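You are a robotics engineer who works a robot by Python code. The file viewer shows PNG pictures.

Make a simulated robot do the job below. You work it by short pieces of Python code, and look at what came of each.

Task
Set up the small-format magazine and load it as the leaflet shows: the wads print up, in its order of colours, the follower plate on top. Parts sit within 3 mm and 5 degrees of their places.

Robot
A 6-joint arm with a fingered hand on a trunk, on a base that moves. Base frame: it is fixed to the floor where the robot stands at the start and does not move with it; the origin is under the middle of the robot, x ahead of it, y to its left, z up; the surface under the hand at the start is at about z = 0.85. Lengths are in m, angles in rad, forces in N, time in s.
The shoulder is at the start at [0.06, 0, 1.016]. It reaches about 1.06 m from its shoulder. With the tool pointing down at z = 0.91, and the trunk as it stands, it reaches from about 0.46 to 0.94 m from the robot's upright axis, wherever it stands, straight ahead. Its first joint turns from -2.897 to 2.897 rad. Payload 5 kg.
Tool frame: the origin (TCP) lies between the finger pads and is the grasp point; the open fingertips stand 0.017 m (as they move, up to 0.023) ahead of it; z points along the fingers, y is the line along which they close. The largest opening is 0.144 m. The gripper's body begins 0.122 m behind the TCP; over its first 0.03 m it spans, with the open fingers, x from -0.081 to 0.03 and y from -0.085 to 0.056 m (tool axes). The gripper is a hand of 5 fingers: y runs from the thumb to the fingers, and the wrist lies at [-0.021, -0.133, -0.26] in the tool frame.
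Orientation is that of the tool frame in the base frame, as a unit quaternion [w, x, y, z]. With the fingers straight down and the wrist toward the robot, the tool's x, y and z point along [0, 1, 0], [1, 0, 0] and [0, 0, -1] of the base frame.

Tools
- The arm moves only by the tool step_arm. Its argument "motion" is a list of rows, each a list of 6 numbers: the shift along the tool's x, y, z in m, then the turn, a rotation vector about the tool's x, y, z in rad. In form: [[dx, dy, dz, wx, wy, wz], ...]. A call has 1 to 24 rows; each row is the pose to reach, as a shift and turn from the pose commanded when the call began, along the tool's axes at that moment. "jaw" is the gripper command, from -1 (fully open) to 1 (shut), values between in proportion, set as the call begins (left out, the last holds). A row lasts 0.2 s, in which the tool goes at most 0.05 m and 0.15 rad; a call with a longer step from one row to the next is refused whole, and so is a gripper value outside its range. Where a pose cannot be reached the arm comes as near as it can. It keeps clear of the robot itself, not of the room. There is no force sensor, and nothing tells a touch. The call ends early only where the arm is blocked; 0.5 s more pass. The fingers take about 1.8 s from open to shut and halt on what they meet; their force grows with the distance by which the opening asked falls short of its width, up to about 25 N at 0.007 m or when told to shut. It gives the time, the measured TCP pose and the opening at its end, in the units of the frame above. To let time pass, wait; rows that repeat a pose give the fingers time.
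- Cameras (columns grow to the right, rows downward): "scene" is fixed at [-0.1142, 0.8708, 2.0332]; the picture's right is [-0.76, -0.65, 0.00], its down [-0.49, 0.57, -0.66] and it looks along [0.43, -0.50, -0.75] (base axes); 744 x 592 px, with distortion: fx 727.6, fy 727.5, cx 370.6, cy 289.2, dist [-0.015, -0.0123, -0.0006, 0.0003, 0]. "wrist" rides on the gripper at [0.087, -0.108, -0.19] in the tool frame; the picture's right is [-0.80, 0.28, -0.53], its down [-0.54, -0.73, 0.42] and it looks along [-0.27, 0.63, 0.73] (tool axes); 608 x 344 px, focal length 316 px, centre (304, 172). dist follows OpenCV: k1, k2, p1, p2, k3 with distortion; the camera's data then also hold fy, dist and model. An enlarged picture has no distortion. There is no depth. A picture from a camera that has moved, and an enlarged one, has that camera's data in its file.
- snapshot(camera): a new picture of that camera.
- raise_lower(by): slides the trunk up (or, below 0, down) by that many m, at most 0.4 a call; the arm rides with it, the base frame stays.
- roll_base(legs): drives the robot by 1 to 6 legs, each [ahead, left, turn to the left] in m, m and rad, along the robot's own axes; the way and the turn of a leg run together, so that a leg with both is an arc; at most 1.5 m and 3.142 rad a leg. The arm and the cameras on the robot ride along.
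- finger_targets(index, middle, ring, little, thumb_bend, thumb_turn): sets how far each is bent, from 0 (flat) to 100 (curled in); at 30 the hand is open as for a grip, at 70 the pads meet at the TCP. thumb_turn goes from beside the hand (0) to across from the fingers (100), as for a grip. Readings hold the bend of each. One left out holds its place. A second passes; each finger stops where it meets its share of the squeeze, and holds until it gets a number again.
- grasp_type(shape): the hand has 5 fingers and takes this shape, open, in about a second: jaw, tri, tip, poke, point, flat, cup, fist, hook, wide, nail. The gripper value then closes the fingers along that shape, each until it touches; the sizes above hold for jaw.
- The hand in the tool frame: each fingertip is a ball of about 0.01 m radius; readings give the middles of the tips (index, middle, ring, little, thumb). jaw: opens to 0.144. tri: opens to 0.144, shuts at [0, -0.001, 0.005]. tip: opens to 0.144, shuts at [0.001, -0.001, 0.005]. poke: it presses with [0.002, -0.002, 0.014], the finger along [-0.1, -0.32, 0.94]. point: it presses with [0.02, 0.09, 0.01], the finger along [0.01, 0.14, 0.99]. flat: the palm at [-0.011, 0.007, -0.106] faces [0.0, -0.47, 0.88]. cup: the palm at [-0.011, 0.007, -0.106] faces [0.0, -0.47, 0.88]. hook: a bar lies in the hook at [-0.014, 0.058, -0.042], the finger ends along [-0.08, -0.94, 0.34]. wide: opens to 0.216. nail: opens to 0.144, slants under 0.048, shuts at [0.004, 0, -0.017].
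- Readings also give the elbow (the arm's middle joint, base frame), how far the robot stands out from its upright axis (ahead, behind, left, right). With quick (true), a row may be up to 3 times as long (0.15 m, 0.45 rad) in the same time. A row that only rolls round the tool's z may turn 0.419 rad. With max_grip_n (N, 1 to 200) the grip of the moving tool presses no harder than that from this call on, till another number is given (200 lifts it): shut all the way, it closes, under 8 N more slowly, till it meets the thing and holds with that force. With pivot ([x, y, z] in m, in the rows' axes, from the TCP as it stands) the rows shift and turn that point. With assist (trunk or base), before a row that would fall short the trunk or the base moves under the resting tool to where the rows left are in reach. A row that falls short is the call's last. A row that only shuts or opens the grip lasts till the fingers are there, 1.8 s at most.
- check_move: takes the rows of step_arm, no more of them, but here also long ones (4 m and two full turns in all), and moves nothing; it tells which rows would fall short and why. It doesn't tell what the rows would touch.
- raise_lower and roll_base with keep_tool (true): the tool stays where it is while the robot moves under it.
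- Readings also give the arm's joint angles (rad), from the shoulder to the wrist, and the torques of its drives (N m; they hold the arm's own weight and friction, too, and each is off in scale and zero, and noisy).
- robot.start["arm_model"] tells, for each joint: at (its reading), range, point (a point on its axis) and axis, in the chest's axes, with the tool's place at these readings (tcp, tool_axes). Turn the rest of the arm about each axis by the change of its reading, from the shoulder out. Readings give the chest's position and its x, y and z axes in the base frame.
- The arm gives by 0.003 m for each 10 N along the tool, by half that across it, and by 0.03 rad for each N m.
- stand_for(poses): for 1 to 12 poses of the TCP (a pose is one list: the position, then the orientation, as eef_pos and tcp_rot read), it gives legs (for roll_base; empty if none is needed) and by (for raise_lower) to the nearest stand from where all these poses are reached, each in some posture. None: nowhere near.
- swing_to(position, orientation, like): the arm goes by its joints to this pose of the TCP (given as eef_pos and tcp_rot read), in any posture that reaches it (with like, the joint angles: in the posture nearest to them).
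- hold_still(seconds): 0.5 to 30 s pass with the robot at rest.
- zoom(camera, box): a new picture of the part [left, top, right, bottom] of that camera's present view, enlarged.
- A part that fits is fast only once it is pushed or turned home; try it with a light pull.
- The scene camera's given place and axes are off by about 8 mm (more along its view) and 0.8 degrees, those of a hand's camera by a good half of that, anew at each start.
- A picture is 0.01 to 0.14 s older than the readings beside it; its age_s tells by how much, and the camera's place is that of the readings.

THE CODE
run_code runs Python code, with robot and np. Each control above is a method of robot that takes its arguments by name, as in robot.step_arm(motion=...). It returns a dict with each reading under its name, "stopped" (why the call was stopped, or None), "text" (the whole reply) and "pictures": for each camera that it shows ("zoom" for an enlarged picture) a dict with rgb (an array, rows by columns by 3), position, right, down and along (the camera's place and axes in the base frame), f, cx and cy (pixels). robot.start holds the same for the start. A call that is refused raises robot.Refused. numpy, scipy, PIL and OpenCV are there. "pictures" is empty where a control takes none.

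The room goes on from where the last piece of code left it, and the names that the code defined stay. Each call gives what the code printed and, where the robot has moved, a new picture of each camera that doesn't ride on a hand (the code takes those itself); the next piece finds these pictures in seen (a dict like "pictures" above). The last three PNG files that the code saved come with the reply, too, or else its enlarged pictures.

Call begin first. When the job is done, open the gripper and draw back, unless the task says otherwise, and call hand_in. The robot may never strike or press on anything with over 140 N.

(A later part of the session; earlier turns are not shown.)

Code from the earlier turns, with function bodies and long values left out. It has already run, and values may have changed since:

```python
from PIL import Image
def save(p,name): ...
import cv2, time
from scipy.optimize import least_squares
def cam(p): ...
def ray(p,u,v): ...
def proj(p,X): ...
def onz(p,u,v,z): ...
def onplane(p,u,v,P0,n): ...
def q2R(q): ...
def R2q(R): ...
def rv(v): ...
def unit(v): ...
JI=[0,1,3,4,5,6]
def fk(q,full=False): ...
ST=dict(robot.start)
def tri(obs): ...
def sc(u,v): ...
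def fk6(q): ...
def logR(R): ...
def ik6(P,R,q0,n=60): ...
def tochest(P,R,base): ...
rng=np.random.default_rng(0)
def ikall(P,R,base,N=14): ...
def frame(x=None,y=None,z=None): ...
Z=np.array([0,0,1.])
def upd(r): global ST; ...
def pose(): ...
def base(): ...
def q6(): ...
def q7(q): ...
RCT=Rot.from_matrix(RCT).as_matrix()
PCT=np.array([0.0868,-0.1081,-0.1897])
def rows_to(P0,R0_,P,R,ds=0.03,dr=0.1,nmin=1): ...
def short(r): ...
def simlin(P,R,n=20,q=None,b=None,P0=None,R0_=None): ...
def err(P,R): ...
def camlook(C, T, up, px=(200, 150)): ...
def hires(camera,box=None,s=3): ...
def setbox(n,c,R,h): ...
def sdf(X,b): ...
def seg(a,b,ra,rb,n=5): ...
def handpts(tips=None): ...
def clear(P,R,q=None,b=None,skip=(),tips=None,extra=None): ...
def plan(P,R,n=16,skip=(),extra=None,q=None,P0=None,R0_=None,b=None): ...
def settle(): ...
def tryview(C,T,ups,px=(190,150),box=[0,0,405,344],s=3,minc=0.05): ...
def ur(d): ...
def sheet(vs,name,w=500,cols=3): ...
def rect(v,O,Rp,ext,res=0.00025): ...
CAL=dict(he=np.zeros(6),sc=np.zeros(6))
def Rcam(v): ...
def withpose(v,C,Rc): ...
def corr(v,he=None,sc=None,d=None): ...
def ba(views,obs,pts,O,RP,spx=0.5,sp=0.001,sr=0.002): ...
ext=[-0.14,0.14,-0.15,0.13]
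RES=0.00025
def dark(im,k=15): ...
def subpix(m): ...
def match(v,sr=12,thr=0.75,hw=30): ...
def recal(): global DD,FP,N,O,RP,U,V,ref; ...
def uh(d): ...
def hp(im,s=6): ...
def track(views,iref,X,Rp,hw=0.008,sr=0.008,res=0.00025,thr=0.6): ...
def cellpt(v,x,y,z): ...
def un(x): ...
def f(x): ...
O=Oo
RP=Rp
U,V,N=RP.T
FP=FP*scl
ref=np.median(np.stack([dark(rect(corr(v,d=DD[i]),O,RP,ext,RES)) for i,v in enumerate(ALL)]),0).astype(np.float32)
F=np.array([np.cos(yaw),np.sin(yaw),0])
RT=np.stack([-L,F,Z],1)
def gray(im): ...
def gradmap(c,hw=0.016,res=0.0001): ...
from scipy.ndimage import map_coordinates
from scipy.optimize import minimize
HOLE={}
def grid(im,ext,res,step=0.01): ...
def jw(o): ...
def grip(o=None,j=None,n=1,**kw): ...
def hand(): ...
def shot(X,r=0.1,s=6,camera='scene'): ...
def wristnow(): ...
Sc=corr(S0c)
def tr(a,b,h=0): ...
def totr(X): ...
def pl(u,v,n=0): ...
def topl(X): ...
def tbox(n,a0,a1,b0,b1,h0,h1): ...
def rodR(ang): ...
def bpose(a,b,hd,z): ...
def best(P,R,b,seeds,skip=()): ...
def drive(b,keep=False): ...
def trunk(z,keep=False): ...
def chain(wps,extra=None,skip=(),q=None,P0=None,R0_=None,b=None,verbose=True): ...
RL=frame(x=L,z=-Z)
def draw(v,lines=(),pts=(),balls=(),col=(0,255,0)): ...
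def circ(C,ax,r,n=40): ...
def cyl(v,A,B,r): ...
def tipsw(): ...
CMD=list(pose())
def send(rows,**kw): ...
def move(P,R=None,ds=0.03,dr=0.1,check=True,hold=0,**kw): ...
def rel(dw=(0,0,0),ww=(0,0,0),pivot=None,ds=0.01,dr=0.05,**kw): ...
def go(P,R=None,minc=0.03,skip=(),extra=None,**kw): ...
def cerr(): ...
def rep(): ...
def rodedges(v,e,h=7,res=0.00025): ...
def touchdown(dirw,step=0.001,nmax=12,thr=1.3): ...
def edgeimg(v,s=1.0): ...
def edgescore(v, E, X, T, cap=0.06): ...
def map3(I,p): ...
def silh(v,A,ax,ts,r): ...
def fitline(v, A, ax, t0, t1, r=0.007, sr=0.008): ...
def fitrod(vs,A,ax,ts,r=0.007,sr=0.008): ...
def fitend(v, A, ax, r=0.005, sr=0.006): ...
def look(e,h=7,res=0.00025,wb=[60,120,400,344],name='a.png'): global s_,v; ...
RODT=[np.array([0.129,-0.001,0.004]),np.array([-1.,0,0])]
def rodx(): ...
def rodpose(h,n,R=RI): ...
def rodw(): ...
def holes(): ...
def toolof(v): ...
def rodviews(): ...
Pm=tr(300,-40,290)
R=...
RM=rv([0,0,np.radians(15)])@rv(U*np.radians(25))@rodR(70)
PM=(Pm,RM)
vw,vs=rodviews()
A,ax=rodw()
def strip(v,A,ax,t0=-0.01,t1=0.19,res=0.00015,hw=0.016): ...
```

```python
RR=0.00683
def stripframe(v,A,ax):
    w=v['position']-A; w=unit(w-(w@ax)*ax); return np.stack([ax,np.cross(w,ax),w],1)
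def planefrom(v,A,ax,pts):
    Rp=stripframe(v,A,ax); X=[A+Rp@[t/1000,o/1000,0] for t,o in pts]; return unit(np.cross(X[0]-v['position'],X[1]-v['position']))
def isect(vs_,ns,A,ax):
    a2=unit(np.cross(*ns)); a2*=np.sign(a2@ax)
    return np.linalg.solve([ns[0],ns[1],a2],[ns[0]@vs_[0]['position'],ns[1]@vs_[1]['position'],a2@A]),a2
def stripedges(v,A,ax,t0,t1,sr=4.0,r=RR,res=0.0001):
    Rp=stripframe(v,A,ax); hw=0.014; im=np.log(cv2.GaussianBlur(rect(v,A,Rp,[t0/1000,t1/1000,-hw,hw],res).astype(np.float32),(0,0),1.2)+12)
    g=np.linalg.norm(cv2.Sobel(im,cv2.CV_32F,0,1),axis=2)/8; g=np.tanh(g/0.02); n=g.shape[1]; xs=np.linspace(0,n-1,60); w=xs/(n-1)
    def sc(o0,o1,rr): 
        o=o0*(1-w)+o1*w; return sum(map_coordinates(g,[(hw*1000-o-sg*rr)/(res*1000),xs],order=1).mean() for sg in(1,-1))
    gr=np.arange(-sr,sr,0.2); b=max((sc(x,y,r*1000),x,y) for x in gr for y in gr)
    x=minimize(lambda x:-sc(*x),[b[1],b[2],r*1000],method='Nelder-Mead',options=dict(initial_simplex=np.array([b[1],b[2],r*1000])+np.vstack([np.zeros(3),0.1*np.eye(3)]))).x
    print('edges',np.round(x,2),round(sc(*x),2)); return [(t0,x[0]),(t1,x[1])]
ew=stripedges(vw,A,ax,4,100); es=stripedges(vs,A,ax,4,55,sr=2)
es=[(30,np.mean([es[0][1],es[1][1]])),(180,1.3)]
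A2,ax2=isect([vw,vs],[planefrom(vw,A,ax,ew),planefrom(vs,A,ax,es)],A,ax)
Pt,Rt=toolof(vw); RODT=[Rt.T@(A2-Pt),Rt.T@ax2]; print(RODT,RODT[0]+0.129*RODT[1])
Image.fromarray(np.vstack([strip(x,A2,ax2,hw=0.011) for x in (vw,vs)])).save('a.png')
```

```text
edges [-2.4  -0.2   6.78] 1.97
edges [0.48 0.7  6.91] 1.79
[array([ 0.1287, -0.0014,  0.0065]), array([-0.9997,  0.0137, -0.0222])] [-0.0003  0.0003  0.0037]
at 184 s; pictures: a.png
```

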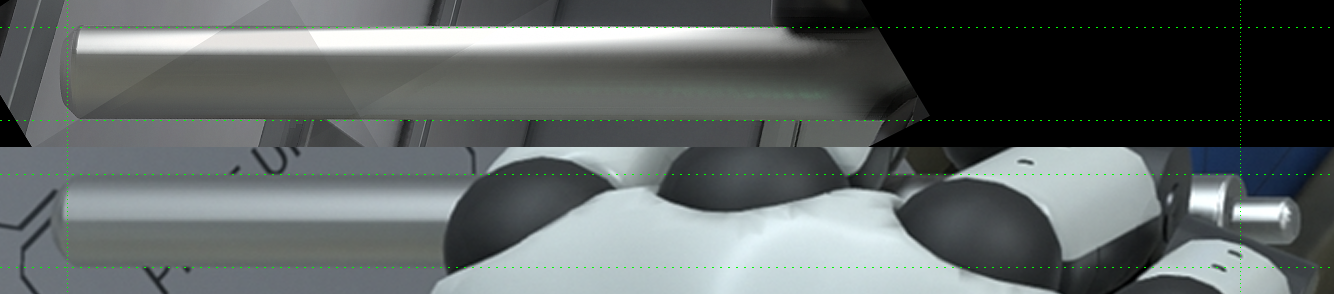

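```python
def alignR(R,a_tool,target):
    a=R@a_tool; w=np.cross(a,target); return rv(unit(w)*np.arctan2(np.linalg.norm(w),a@target))@R if np.linalg.norm(w)>1e-9 else R
def locate(v,sr=24,thr=0.7,verbose=True):
    for it in range(2):
        m=[(j,px) for j,px in match(v,sr=sr if it==0 else 6,thr=thr) if 5<px[0]<v['rgb'].shape[1]-5 and 5<px[1]<v['rgb'].shape[0]-5]
        if len(m)<3: print('locate: few',len(m)); return v
        if it==0: v0=v; Rc=Rcam(v0); C=v0['position']
        X=O+FP[[j for j,_ in m]]@RP[:,:2].T; px=np.array([p for _,p in m])
        mk=lambda x: withpose(v0,C+x[:3],rv(x[3:])@Rc)
        s=least_squares(lambda x:np.r_[((proj(mk(x),X)-px)/0.4).ravel(),x[:3]/0.0015,x[3:]/0.003],np.zeros(6),x_scale=1e-3,loss='soft_l1')
        v=mk(s.x)
    if verbose: print('locate n',len(m),'res',round(float(np.median(np.abs(s.fun[:-6]))*0.4),2),'shift',np.round(RP.T@s.x[:3]*1000,1),np.round(s.x[3:]*1000,1))
    return v
def hpos(h): return O+HOLE[h][0]*U+HOLE[h][1]*V
def rodcheck(h,box=[0,0,280,260],t1=95,show=True,t0=4):
    global vw
    vw=locate(corr(hires('wrist',box,4))); Pt,Rt=toolof(vw); A=Pt+Rt@RODT[0]; ax=Rt@RODT[1]
    e=stripedges(vw,A,ax,t0,t1,sr=3)
    print('end',np.round(RP.T@(A-hpos(h))*1000,2),'tilt deg',np.round(np.degrees(RP.T@ax)[:2],2))
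    if show: save(draw(dict(vw),cyl(vw,A,A+0.176*ax,RR)+holes()),'a.png')
    return A,ax,e
RI=alignR(rodR(55),RODT[1],N)
go(*rodpose('lr',90,RI),extra=rodx(),ds=0.02,dr=0.07); go(*rodpose('lr',25,RI),extra=rodx(),minc=0.01,ds=0.015); settle()
A,ax,e=rodcheck('lr')
```

```text
locate: few 0
edges [0.41 0.14 6.74] 1.95
end [ 0.38 -0.36 19.59] tilt deg [0.35 0.11]
at 188 s; pictures: scene, a.png
```

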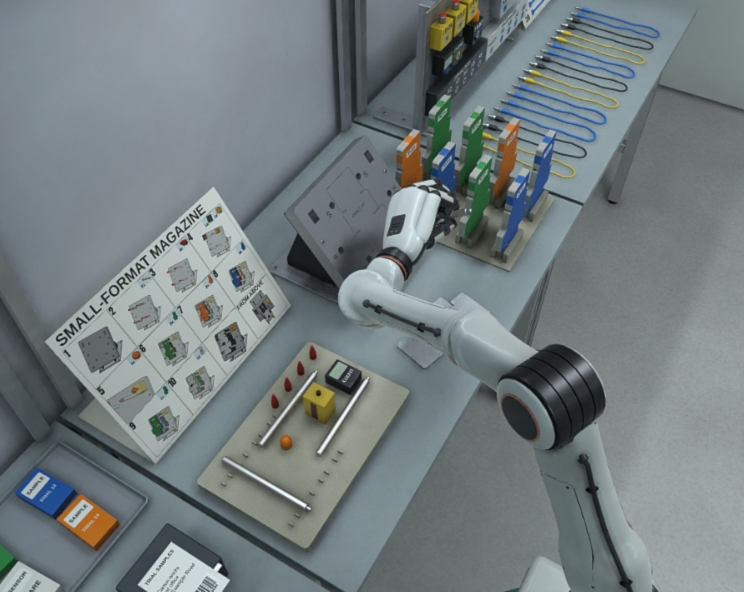

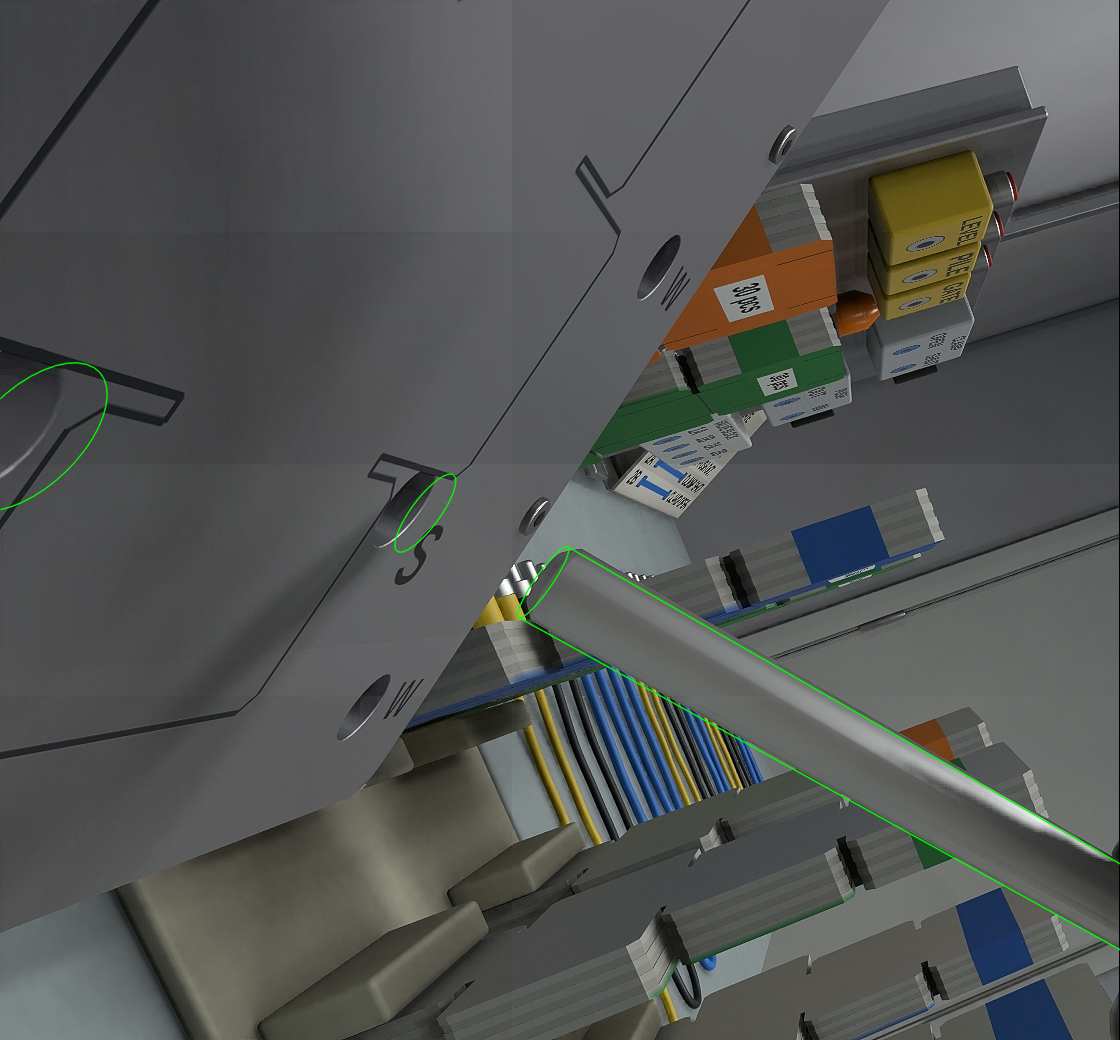

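```python
print(cerr())
yy,xx=np.nonzero(ref>0.33); sel=rng.choice(len(yy),1500,replace=False); REFP=np.c_[ext[0]+xx[sel]*RES,ext[3]-yy[sel]*RES]
def coarse(v,rng_=0.005,st=0.0008):
    k=max(9,int(v['f']/70)|1); d=cv2.GaussianBlur(dark(v['rgb'],k),(0,0),v['f']/500); X=O+REFP@RP[:,:2].T
    p=proj(v,X); ok=(p[:,0]>0)&(p[:,1]>0)&(p[:,0]<d.shape[1])&(p[:,1]<d.shape[0])&((X-v['position'])@v['along']>0.03); X=X[ok]
    def sc(t):
        p=proj(v,X-t); x=np.clip(p[:,0],0,d.shape[1]-1).astype(int); y=np.clip(p[:,1],0,d.shape[0]-1).astype(int); return d[y,x].mean()
    g=np.arange(-rng_,rng_+1e-9,st); b=max((sc(np.array([i,j,k])),i,j,k) for i in g for j in g for k in g)
    return withpose(v,v['position']+np.array(b[1:]),Rcam(v))
def locate(v0,thr=0.7,verbose=True):
    v=coarse(v0); Rc=Rcam(v0); C=v0['position']
    for it in range(2):
        m=[(j,px) for j,px in match(v,sr=16 if it==0 else 6,thr=thr) if 5<px[0]<v['rgb'].shape[1]-5 and 5<px[1]<v['rgb'].shape[0]-5]
        if len(m)<3: print('locate: few',len(m),RP.T@(v['position']-C)); return v
        X=O+FP[[j for j,_ in m]]@RP[:,:2].T; px=np.array([p for _,p in m])
        mk=lambda x: withpose(v0,C+x[:3],rv(x[3:])@Rc)
        s=least_squares(lambda x:np.r_[((proj(mk(x),X)-px)/0.4).ravel(),x[:3]/0.002,x[3:]/0.003],np.r_[v['position']-C,0,0,0],x_scale=1e-3,loss='soft_l1')
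        v=mk(s.x)
    if verbose: print('locate n',len(m),'res',round(float(np.median(np.abs(s.fun[:-6]))*0.4),2),'shift',np.round(RP.T@s.x[:3]*1000,1),np.round(s.x[3:]*1000,1))
    return v
A,ax,e=rodcheck('lr')
```

```text
(array([ 3.4, -2.1, -1.1]), array([1.2, 1.5, 3.8]))
locate n 9 res 0.02 shift [1.5 0.  2.1] [-0.7 -0.1  0.6]
edges [0.41 0.13 6.75] 1.95
end [ 1.91 -0.11 21.68] tilt deg [0.35 0.11]
at 188 s; pictures: a.png
```

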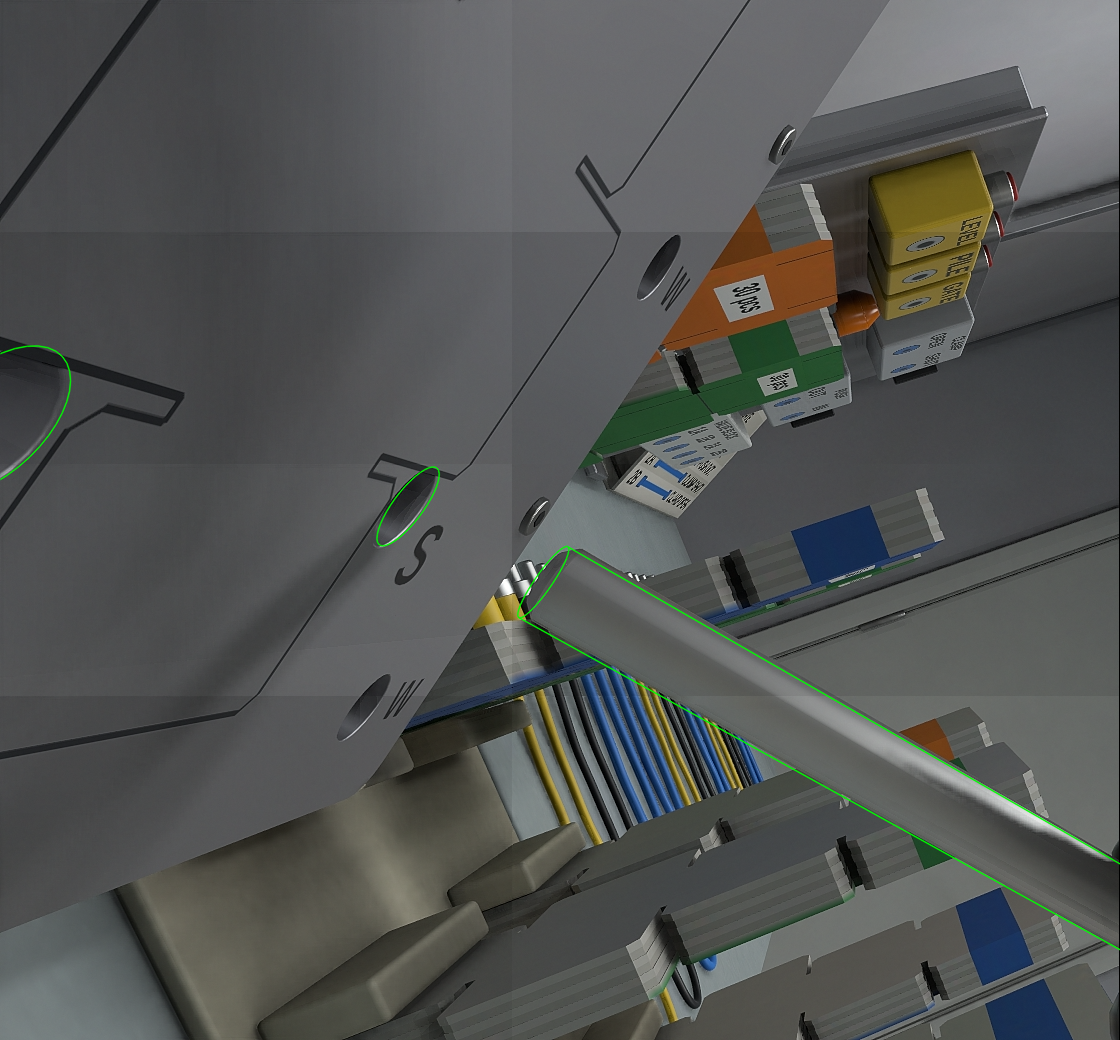

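```python
def rodcheck(h,box=[0,0,280,260],t1=95,show=False,t0=4):
    global vw
    vw=locate(corr(hires('wrist',box,4))); Pt,Rt=toolof(vw); A=Pt+Rt@RODT[0]; ax=Rt@RODT[1]
    e=stripedges(vw,A,ax,t0,t1,sr=3); s=stripframe(vw,A,ax)[:,1]; sl=(e[1][1]-e[0][1])/(t1-t0)
    A=A+s*(e[0][1]-sl*t0)/1000; ax=unit(ax+s*sl); d=RP.T@(A-hpos(h))*1000
    print('end',np.round(d,2),'tilt deg',np.round(np.degrees(RP.T@ax)[:2],2))
    if show: save(crop(draw(dict(vw),cyl(vw,A,A+0.176*ax,RR)+holes()),hpos(h),200),'a.png')
    return d,A,ax
def crop(v,X,h):
    x,y=proj(v,X)[0].astype(int); x0,y0=max(0,x-h),max(0,y-h); return dict(v,rgb=v['rgb'][y0:y+h,x0:x+h],cx=v['cx']-x0,cy=v['cy']-y0)
def prel(du,dv,dn,**kw): return rel(RP@np.array([du,dv,dn])/1000,**kw)
def prep(): print('cmd',np.round(topl(CMD[0]),1),'meas-cmd',np.round(RP.T@(pose()[0]-CMD[0])*1000,1),'F',np.round(force(),1),'op',ST['opening'])
TQ0=[None]
def tare(): TQ0[0]=np.array(ST['joint torques'])[JI]
def force():
    J=fk6(q6())[2]; dt=np.array(ST['joint torques'])[JI]-TQ0[0]; w=np.array([1/.6,1/.8,1/.5,1/.15,1/.15,1/.1])
    A_=np.vstack([(J.T*w[:,None]),np.c_[np.zeros((3,3)),np.eye(3)/0.3]]); f=np.linalg.lstsq(A_,np.r_[dt*w,0,0,0],rcond=None)[0]
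    return RP.T@rv([0,0,base()[2]])@f[:3]   # force that the hand exerts, plate axes
prel(-1.9,-0.2,-16.5,ds=0.004); settle()
d,A,ax=rodcheck('lr',show=True)
```

```text
locate n 15 res 0.04 shift [1.  0.  1.1] [-1.5 -1.1  0.2]
edges [0.4  0.19 6.7 ] 1.93
end [-1.24 -0.48  4.96] tilt deg [ 0.34 -0.02]
at 190 s; pictures: scene, a.png
```

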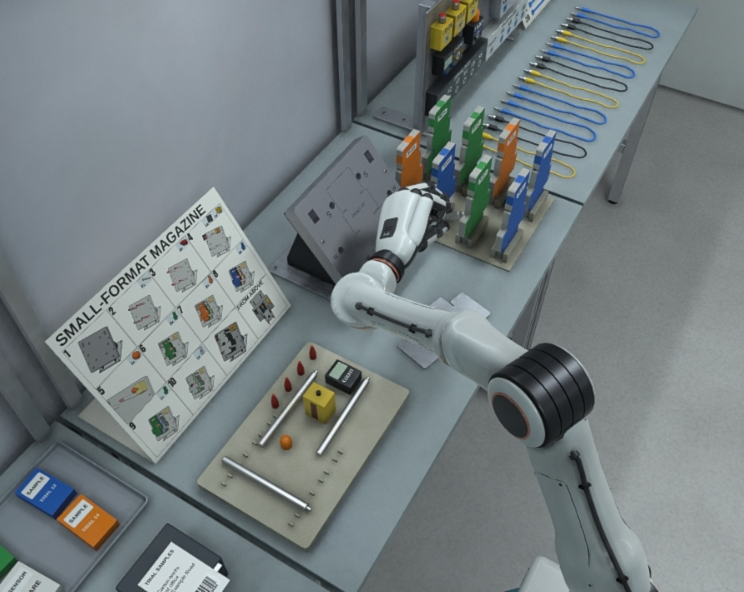

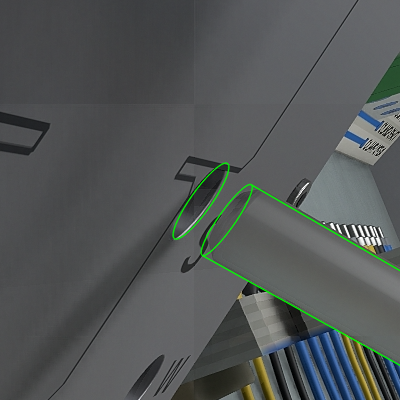

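```python
prel(0.9,0.4,-2); settle(); tare()
def feed(total,step=2,fmax=8):
    done=0
    while done<total-1e-6:
        s=min(step,total-done); prel(0,0,-s); settle(); done+=s; f=force(); print(done,end=' '); prep()
        if -f[2]>fmax: print('force stop'); return False
    return True
feed(12)
d,A,ax=rodcheck('lr',show=True,t0=18)
```

```text
2 cmd [ 44.8 -71.9 133.3] meas-cmd [-0.5  0.4 -2.9] F [-0.   0.1  0.1] op 0.0094
4 cmd [ 44.8 -71.9 131.3] meas-cmd [-0.1 -0.6 -1.5] F [-0.5  0.4  0.1] op 0.0094
6 cmd [ 44.8 -71.9 129.3] meas-cmd [ 0.3  0.3 -1.7] F [-0.2  0.2  0.1] op 0.0094
8 cmd [ 44.8 -71.9 127.3] meas-cmd [-0.5 -0.9 -0.9] F [-0.3  0.7  0.4] op 0.0094
10 cmd [ 44.8 -71.9 125.3] meas-cmd [ 0.3 -0.  -2.6] F [-0.7  0.5  0.4] op 0.0094
12 cmd [ 44.8 -71.9 123.3] meas-cmd [-1.5  0.9 -2.9] F [-0.4  0.6  0.6] op 0.0094
locate n 18 res 0.04 shift [1.7 0.4 0. ] [ 0.8 -0.6  1.2]
edges [ 0.05 -0.05  6.65] 1.94
end [-1.72 -0.39 -8.61] tilt deg [0.32 0.05]
at 198 s; pictures: scene, a.png
```

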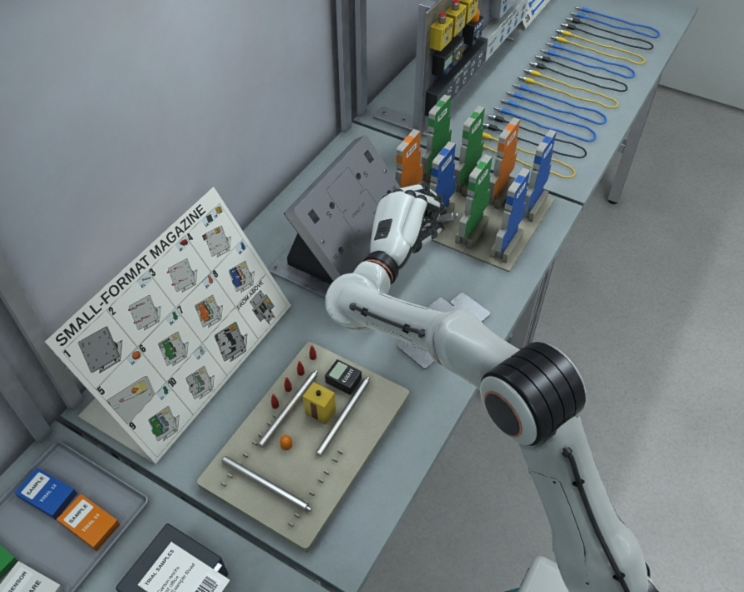

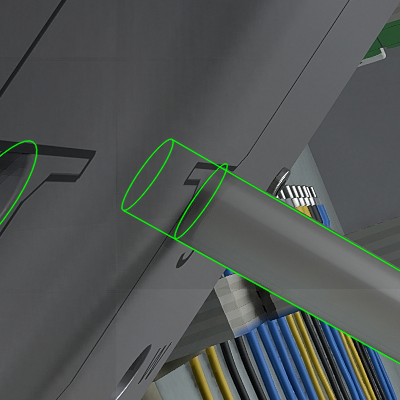

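```python
feed(24,2,10)
d,A,ax=rodcheck('lr',show=False,t0=40)
```

```text
2 cmd [ 44.8 -71.9 121.3] meas-cmd [ 0.5  0.9 -2.4] F [0.1 0.6 0.8] op 0.0094
4 cmd [ 44.8 -71.9 119.3] meas-cmd [-0.3  1.2 -1.8] F [-0.2  0.5  0.3] op 0.0094
6 cmd [ 44.8 -71.9 117.3] meas-cmd [-1.2  0.6 -1.6] F [0.3 0.4 0.3] op 0.0094
8 cmd [ 44.8 -71.9 115.3] meas-cmd [-0.3  1.1 -2.2] F [0.1 0.6 0.5] op 0.0094
10 cmd [ 44.8 -71.9 113.3] meas-cmd [-0.7  0.4 -1.4] F [-0.6  0.5  1. ] op 0.0094
12 cmd [ 44.8 -71.9 111.3] meas-cmd [-0.1  1.9 -2.5] F [-0.2  0.7  0.8] op 0.0094
14 cmd [ 44.8 -71.9 109.3] meas-cmd [-0.3  1.5 -2.4] F [-0.4  0.4  0.8] op 0.0094
16 cmd [ 44.8 -71.9 107.3] meas-cmd [ 0.7  2.2 -2. ] F [-1.5  0.6  0.9] op 0.0094
18 cmd [ 44.8 -71.9 105.3] meas-cmd [-0.1  1.3 -1.7] F [-1.1  0.8  0.3] op 0.0094
20 cmd [ 44.8 -71.9 103.3] meas-cmd [-0.6  1.1 -2.2] F [-0.3  1.1  0.6] op 0.0094
22 cmd [ 44.8 -71.9 101.3] meas-cmd [-0.4  0.5 -2. ] F [-0.9  0.7  1.3] op 0.0094
24 cmd [ 44.8 -71.9  99.3] meas-cmd [ 0.1  2.  -0.8] F [-0.5  0.8 -3.4] op 0.0094
locate n 16 res 0.11 shift [0.8 0.1 0.6] [-0.2 -1.4  1.8]
edges [-0.38  0.21  6.83] 1.94
end [ -1.09  -0.47 -30.65] tilt deg [0.28 0.7 ]
at 210 s; pictures: scene, 642_zoom.png, 643_zoom.png, 644_zoom.png
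```

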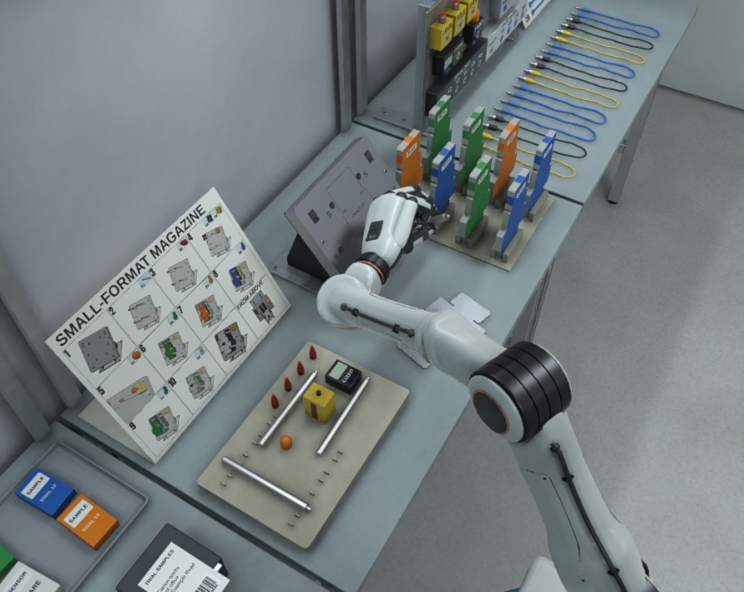

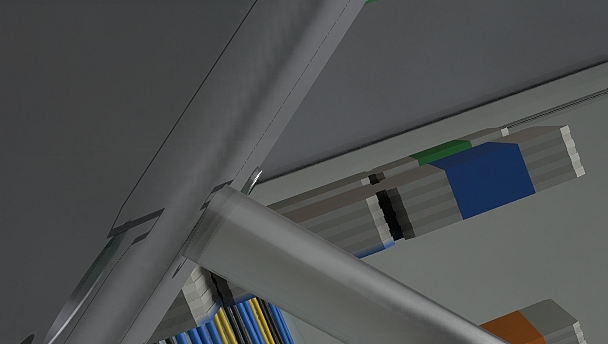

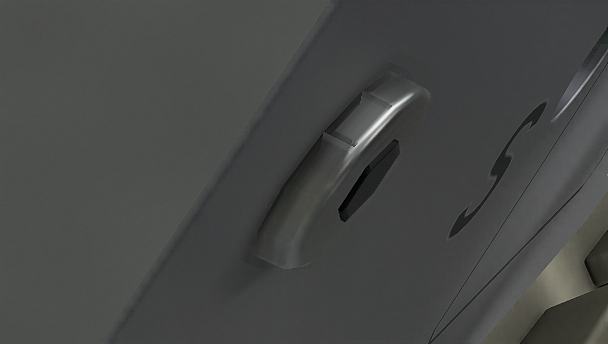

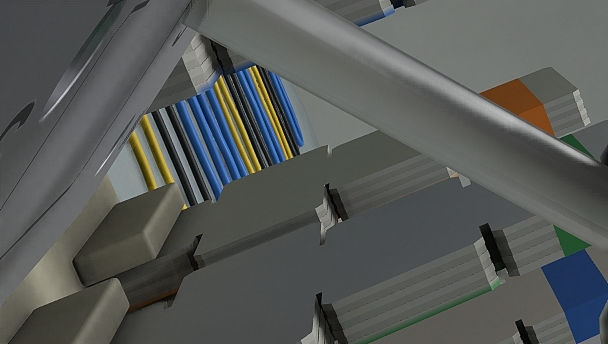

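```python
grip(j=1,max_grip_n=22); settle(); prep()
feed(4,1,13)
d,A,ax=rodcheck('lr',show=True,t0=40)
```

```text
cmd [ 44.8 -71.9  99.3] meas-cmd [-0.   2.1 -0.9] F [-0.7  0.9 -3. ] op 0.0092
1 cmd [ 44.8 -71.9  98.3] meas-cmd [0.4 1.  1. ] F [ 0.   0.4 -5.3] op 0.0092
2 cmd [ 44.8 -71.9  97.3] meas-cmd [0.6 1.  1.6] F [-1.   1.  -7.9] op 0.0092
3 cmd [ 44.8 -71.9  96.3] meas-cmd [0.7 1.1 2.6] F [-0.9  0.5 -8.6] op 0.0084
4 cmd [ 44.8 -71.9  95.3] meas-cmd [0.6 1.2 3.4] F [ -0.4   0.7 -10.9] op 0.0083
locate n 15 res 0.1 shift [ 0.8 -1.   1.2] [-0.1 -1.   1.3]
edges [-1.56 -0.56  6.74] 1.98
end [ -0.34  -1.13 -31.52] tilt deg [0.17 0.98]
at 215 s; pictures: scene, a.png
```

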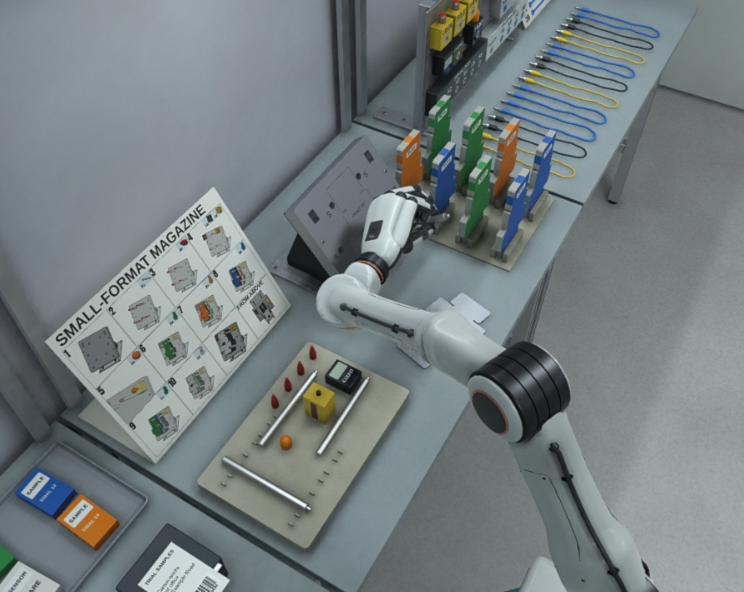

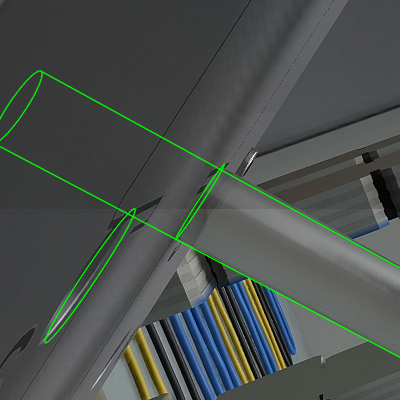

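```python
for k in range(5):
    prel(0,0,2); settle(); prep()
d,A,ax=rodcheck('lr',show=True,t0=40)
```

```text
cmd [ 44.8 -71.9  97.3] meas-cmd [-0.3  1.6 -0.3] F [-1.7  0.9 -8.4] op 0.0083
cmd [ 44.8 -71.9  99.3] meas-cmd [-0.3  1.7 -1.9] F [-0.5  1.3 -2.8] op 0.0078
cmd [ 44.8 -71.9 101.3] meas-cmd [ 0.3  1.1 -2. ] F [-0.5  0.5  0.3] op 0.0078
cmd [ 44.8 -71.9 103.3] meas-cmd [-1.2  2.2 -2.7] F [-0.3  1.   2.3] op 0.0079
cmd [ 44.8 -71.9 105.3] meas-cmd [-0.5  1.3 -2.1] F [0.6 0.4 0.4] op 0.0085
locate n 17 res 0.07 shift [ 0.8 -0.5  0.9] [ 1.2 -0.3 -0. ]
edges [-0.31 -0.17  6.69] 1.98
end [ -1.67  -0.51 -26.77] tilt deg [0.42 0.28]
at 219 s; pictures: scene, a.png
```

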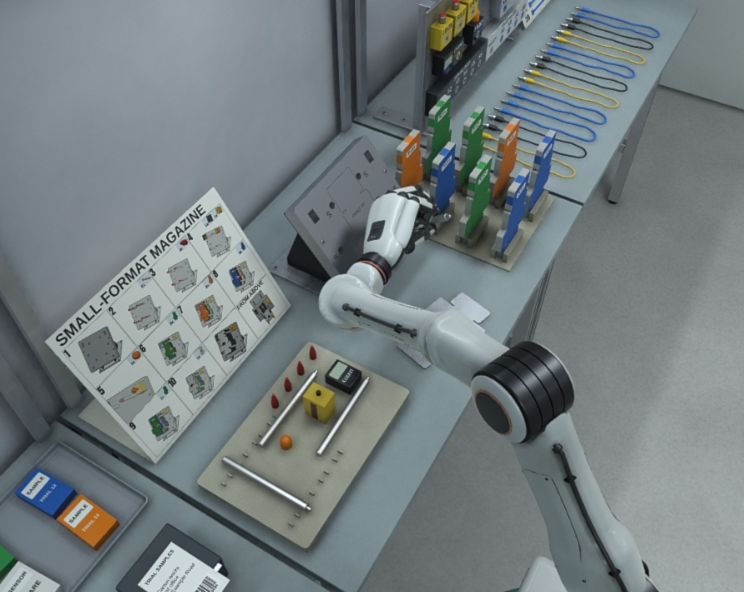

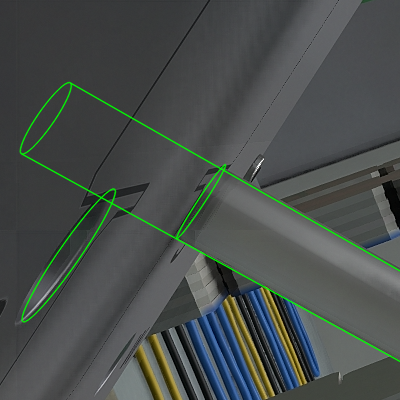

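```python
grip(j=1,max_grip_n=25)
prel(0,0,-8,ds=0.002); settle(); prep()
feed(8,2,19)
for k in range(14):
    prel(0,0,1.5 if k<7 else 0.7); settle(); prep()
    if force()[2]>5: break
```

```text
cmd [ 44.8 -71.9  97.3] meas-cmd [0.3 1.4 1. ] F [-1.1  0.6 -7.7] op 0.0084
2 cmd [ 44.8 -71.9  95.3] meas-cmd [1.7 1.3 1.8] F [ -0.8   0.5 -11.3] op 0.0082
4 cmd [ 44.8 -71.9  93.3] meas-cmd [1.9 1.7 3.5] F [ -1.7   1.  -14.5] op 0.0082
6 cmd [ 44.8 -71.9  91.3] meas-cmd [1.  2.8 5.9] F [ -1.1   1.7 -17.4] op 0.0083
8 cmd [ 44.8 -71.9  89.3] meas-cmd [0.2 2.2 3.4] F [ -1.3   1.9 -14. ] op 0.0082
cmd [ 44.8 -71.9  90.8] meas-cmd [0.3 2.3 2.3] F [ -1.    2.  -12.1] op 0.0083
cmd [ 44.8 -71.9  92.3] meas-cmd [0.1 0.9 2.1] F [ -2.2   1.  -10.9] op 0.0081
cmd [ 44.8 -71.9  93.8] meas-cmd [0.5 1.6 0.3] F [-1.3  1.6 -7.9] op 0.0081
cmd [ 44.8 -71.9  95.3] meas-cmd [ 0.2  0.3 -0.1] F [-0.7  0.9 -4.4] op 0.0081
cmd [ 44.8 -71.9  96.8] meas-cmd [ 0.1 -0.  -1.7] F [-0.2  1.4 -1.8] op 0.0084
cmd [ 44.8 -71.9  98.3] meas-cmd [ 0.1  1.9 -2.8] F [0.3 1.6 2.1] op 0.008
cmd [ 44.8 -71.9  99.8] meas-cmd [-0.1  1.3 -2.7] F [-0.8  1.3  1.3] op 0.0076
cmd [ 44.8 -71.9 100.5] meas-cmd [ 0.1  1.6 -2.8] F [-0.1  1.2  1.5] op 0.0076
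cmd [ 44.8 -71.9 101.2] meas-cmd [ 0.2  0.6 -1.8] F [-0.6  1.   0.7] op 0.0076
cmd [ 44.8 -71.9 101.9] meas-cmd [ 0.9  0.8 -2.2] F [-0.4  1.3  1.5] op 0.0076
cmd [ 44.8 -71.9 102.6] meas-cmd [ 0.1  1.6 -2.5] F [-0.5  0.5  0.5] op 0.0076
cmd [ 44.8 -71.9 103.3] meas-cmd [-1.4  0.7 -1.8] F [-0.1  0.3  0.6] op 0.0076
cmd [ 44.8 -71.9 104. ] meas-cmd [-1.   0.9 -1.7] F [-0.9  0.6  0.9] op 0.0075
cmd [ 44.8 -71.9 104.7] meas-cmd [ 0.   0.8 -2.1] F [-0.8  0.5  1.1] op 0.0075
at 240 s; pictures: scene
```

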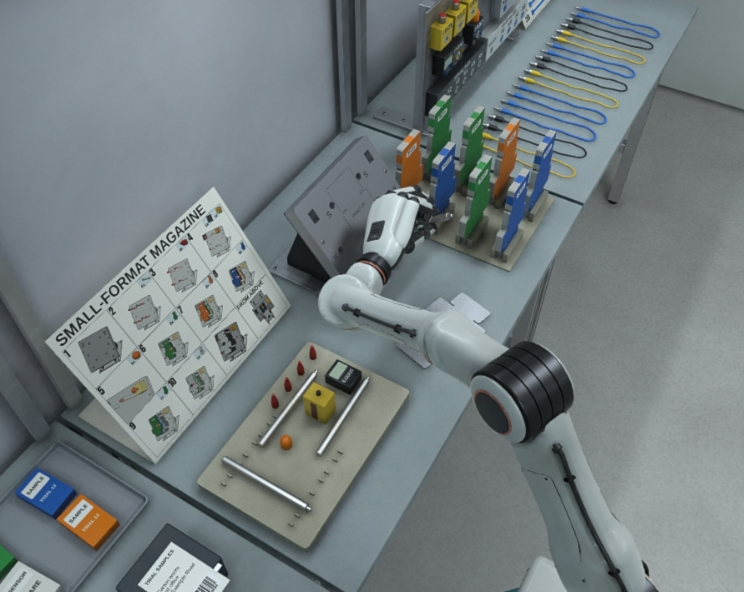

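```python
prel(0,0,-9.5,ds=0.002); settle(); prep()
prel(0,0,1.5); grip(0.016); grip(0.03); settle()
rel(0.012*N); rel(-0.05*CMD[1][:,2],ds=0.01); rel(0.07*N-0.02*CMD[1][:,2],ds=0.02); settle()
vw=locate(corr(hires('wrist',[0,0,400,344],4))); H=hpos('lr')
vs=shot(H+0.08*N,0.1,6)
Image.fromarray(np.vstack([strip(x,H-0.03*N,N,t1=0.2,hw=0.012) for x in (vw,vs)])).save('a.png')
```

```text
cmd [ 44.8 -71.9  95.2] meas-cmd [-0.5  0.3 -1.3] F [-1.2  1.1 -3.1] op 0.0074
locate n 16 res 0.04 shift [ 1.  -0.2  0.2] [0.1 0.  1.7]
at 249 s; pictures: scene, a.png
```

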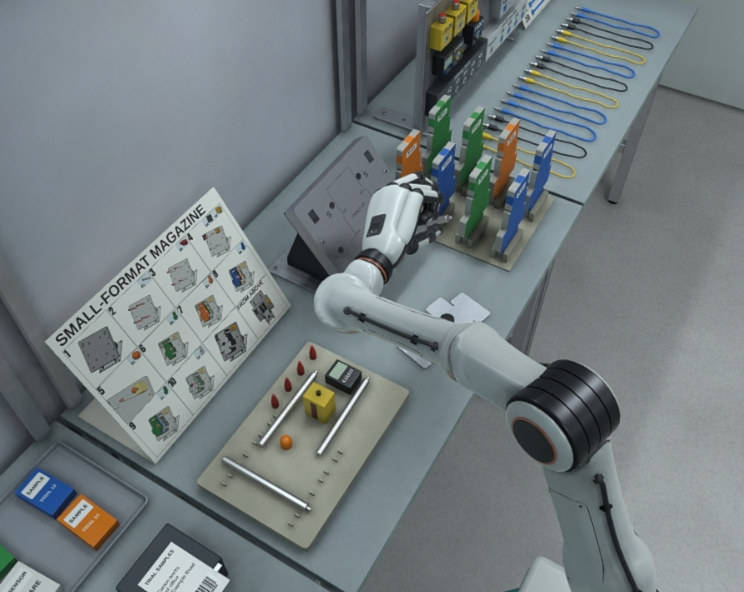

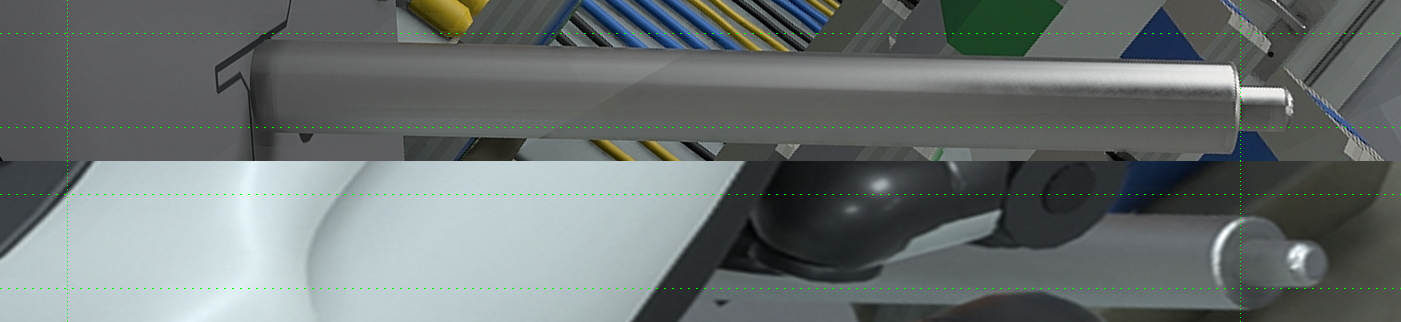

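```python
def addrod(h,Ln=0.155): setbox('rod_'+h,hpos(h)+Ln/2*N-0.002*V,RP,[0.008,0.009,Ln/2])
addrod('lr')
MID=(tr(230,-90,300),rv(0.5*logR(rodR(55)@RL.T))@RL)
def backtotray():
    rel(0.06*N+0.03*Z,ds=0.02); go(*MID,ds=0.03,dr=0.1); go(tr(100,-70,200),RL,ds=0.03,dr=0.1)
backtotray()
upd(robot.grasp_type(shape='nail')); grip(0.022)
move(tr(64,-50,80),RL,ds=0.02); settle()
look([-0.07,0.15,-0.1,0.0])
```

```text
at 261 s; pictures: scene, a.png
```

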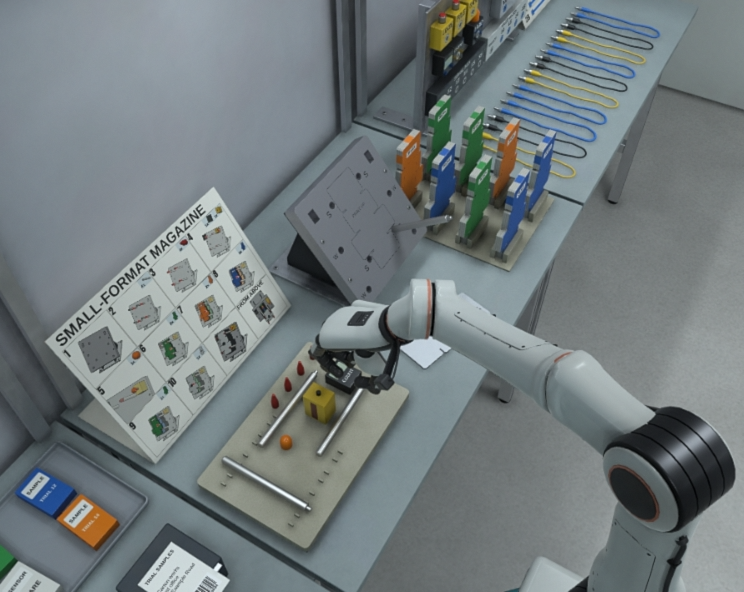

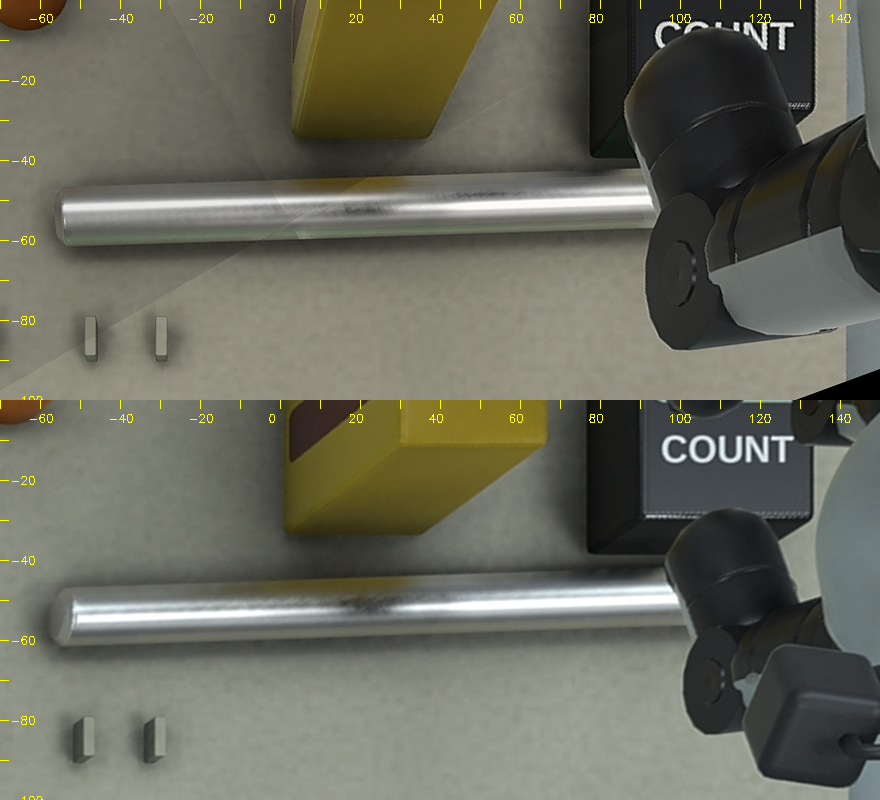

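```python
move(tr(66,-50.5,50),RL,ds=0.01); settle(); tare()
def fw(): return RT.T@RP@force()   # force exerted by the hand, tray axes
def trep(): print('cmd',np.round(totr(CMD[0]),1),'d',np.round(totr(pose()[0])-totr(CMD[0]),1),'F',np.round(fw(),1),'op',ST['opening'])
def descend(h,step=4,fmax=3):
    while totr(CMD[0])[2]>h+1e-3:
        rel([0,0,-min(step,totr(CMD[0])[2]-h)/1000]); settle()
        if -fw()[2]>fmax: trep(); print('touch'); return False
    trep(); return True
descend(14,6)
P,R=pose(); a=shot(P+0.03*Z+0.02*F,0.06,4,'wrist'); b=shot(P+0.03*Z+0.02*F,0.07,6); sheet([a,b],'a.png',600,2)
```

```text
cmd [ 66.  -50.5  14. ] d [0.4 0.7 0. ] F [-0.2 -1.4  0.5] op 0.0213
at 269 s; pictures: scene, a.png
```

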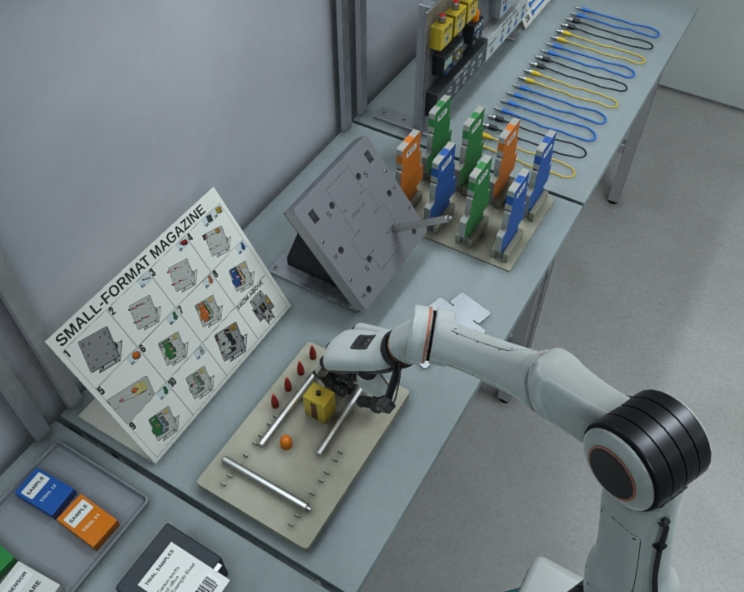

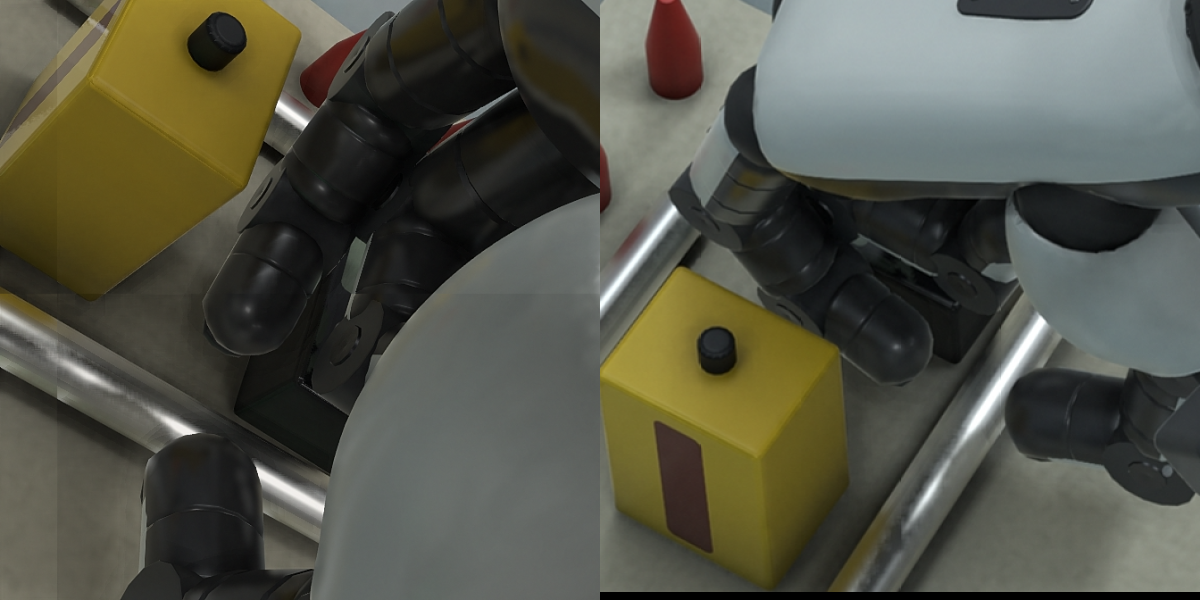

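```python
ok=descend(-6,2.5,3)
P,R=pose(); a=shot(P+0.03*Z+0.02*F,0.06,4,'wrist'); b=shot(P+0.03*Z+0.02*F,0.07,6); sheet([a,b],'a.png',500,2)
```

```text
cmd [ 66.  -50.5  -6. ] d [ 0.7 -0.   0.3] F [-0.5 -3.  -2.1] op 0.0215
at 278 s; pictures: scene, a.png
```

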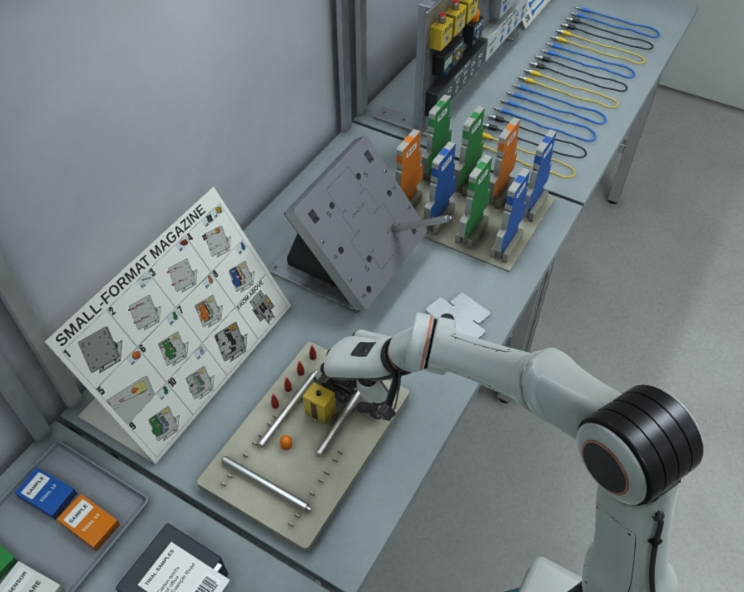

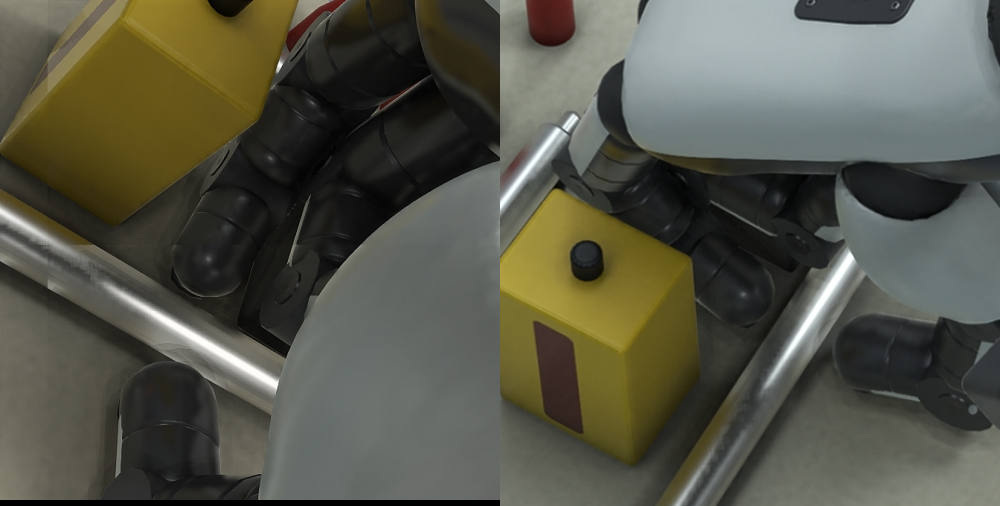

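```python
rel([0,0,-0.0007]); grip(j=1,max_grip_n=5); settle(); trep(); hand()
rel([0,0,0.008],ds=0.008); settle(); trep()
if ST['opening']>0.004:
    move(tr(66,-54,12),RL,ds=0.005); settle(); trep()
look([-0.07,0.15,-0.1,0.0],res=0.0003)
```

```text
cmd [ 66.  -50.5  -6.7] d [-0.5  1.4  0.7] F [-1.  -3.6 -2.5] op 0.0092
nail 0.0092 [74.0, 97.0, 99.0, 100.0, 52.0, 100.0] [[0.0042, 0.0143, -0.0156], [-0.0121, -0.0052, -0.0758], [-0.0349, -0.0103, -0.0882], [-0.0517, -0.0105, -0.096], [0.0024, -0.0159, -0.019]]
cmd [ 66.  -50.5   1.3] d [-0.8  0.8 -1.1] F [-0.7 -1.4  0.8] op 0.0069
cmd [ 66. -54.  12.] d [ 0.3  0.5 -1.1] F [-0.6 -1.2  0.6] op 0.0069
at 282 s; pictures: scene, a.png
```

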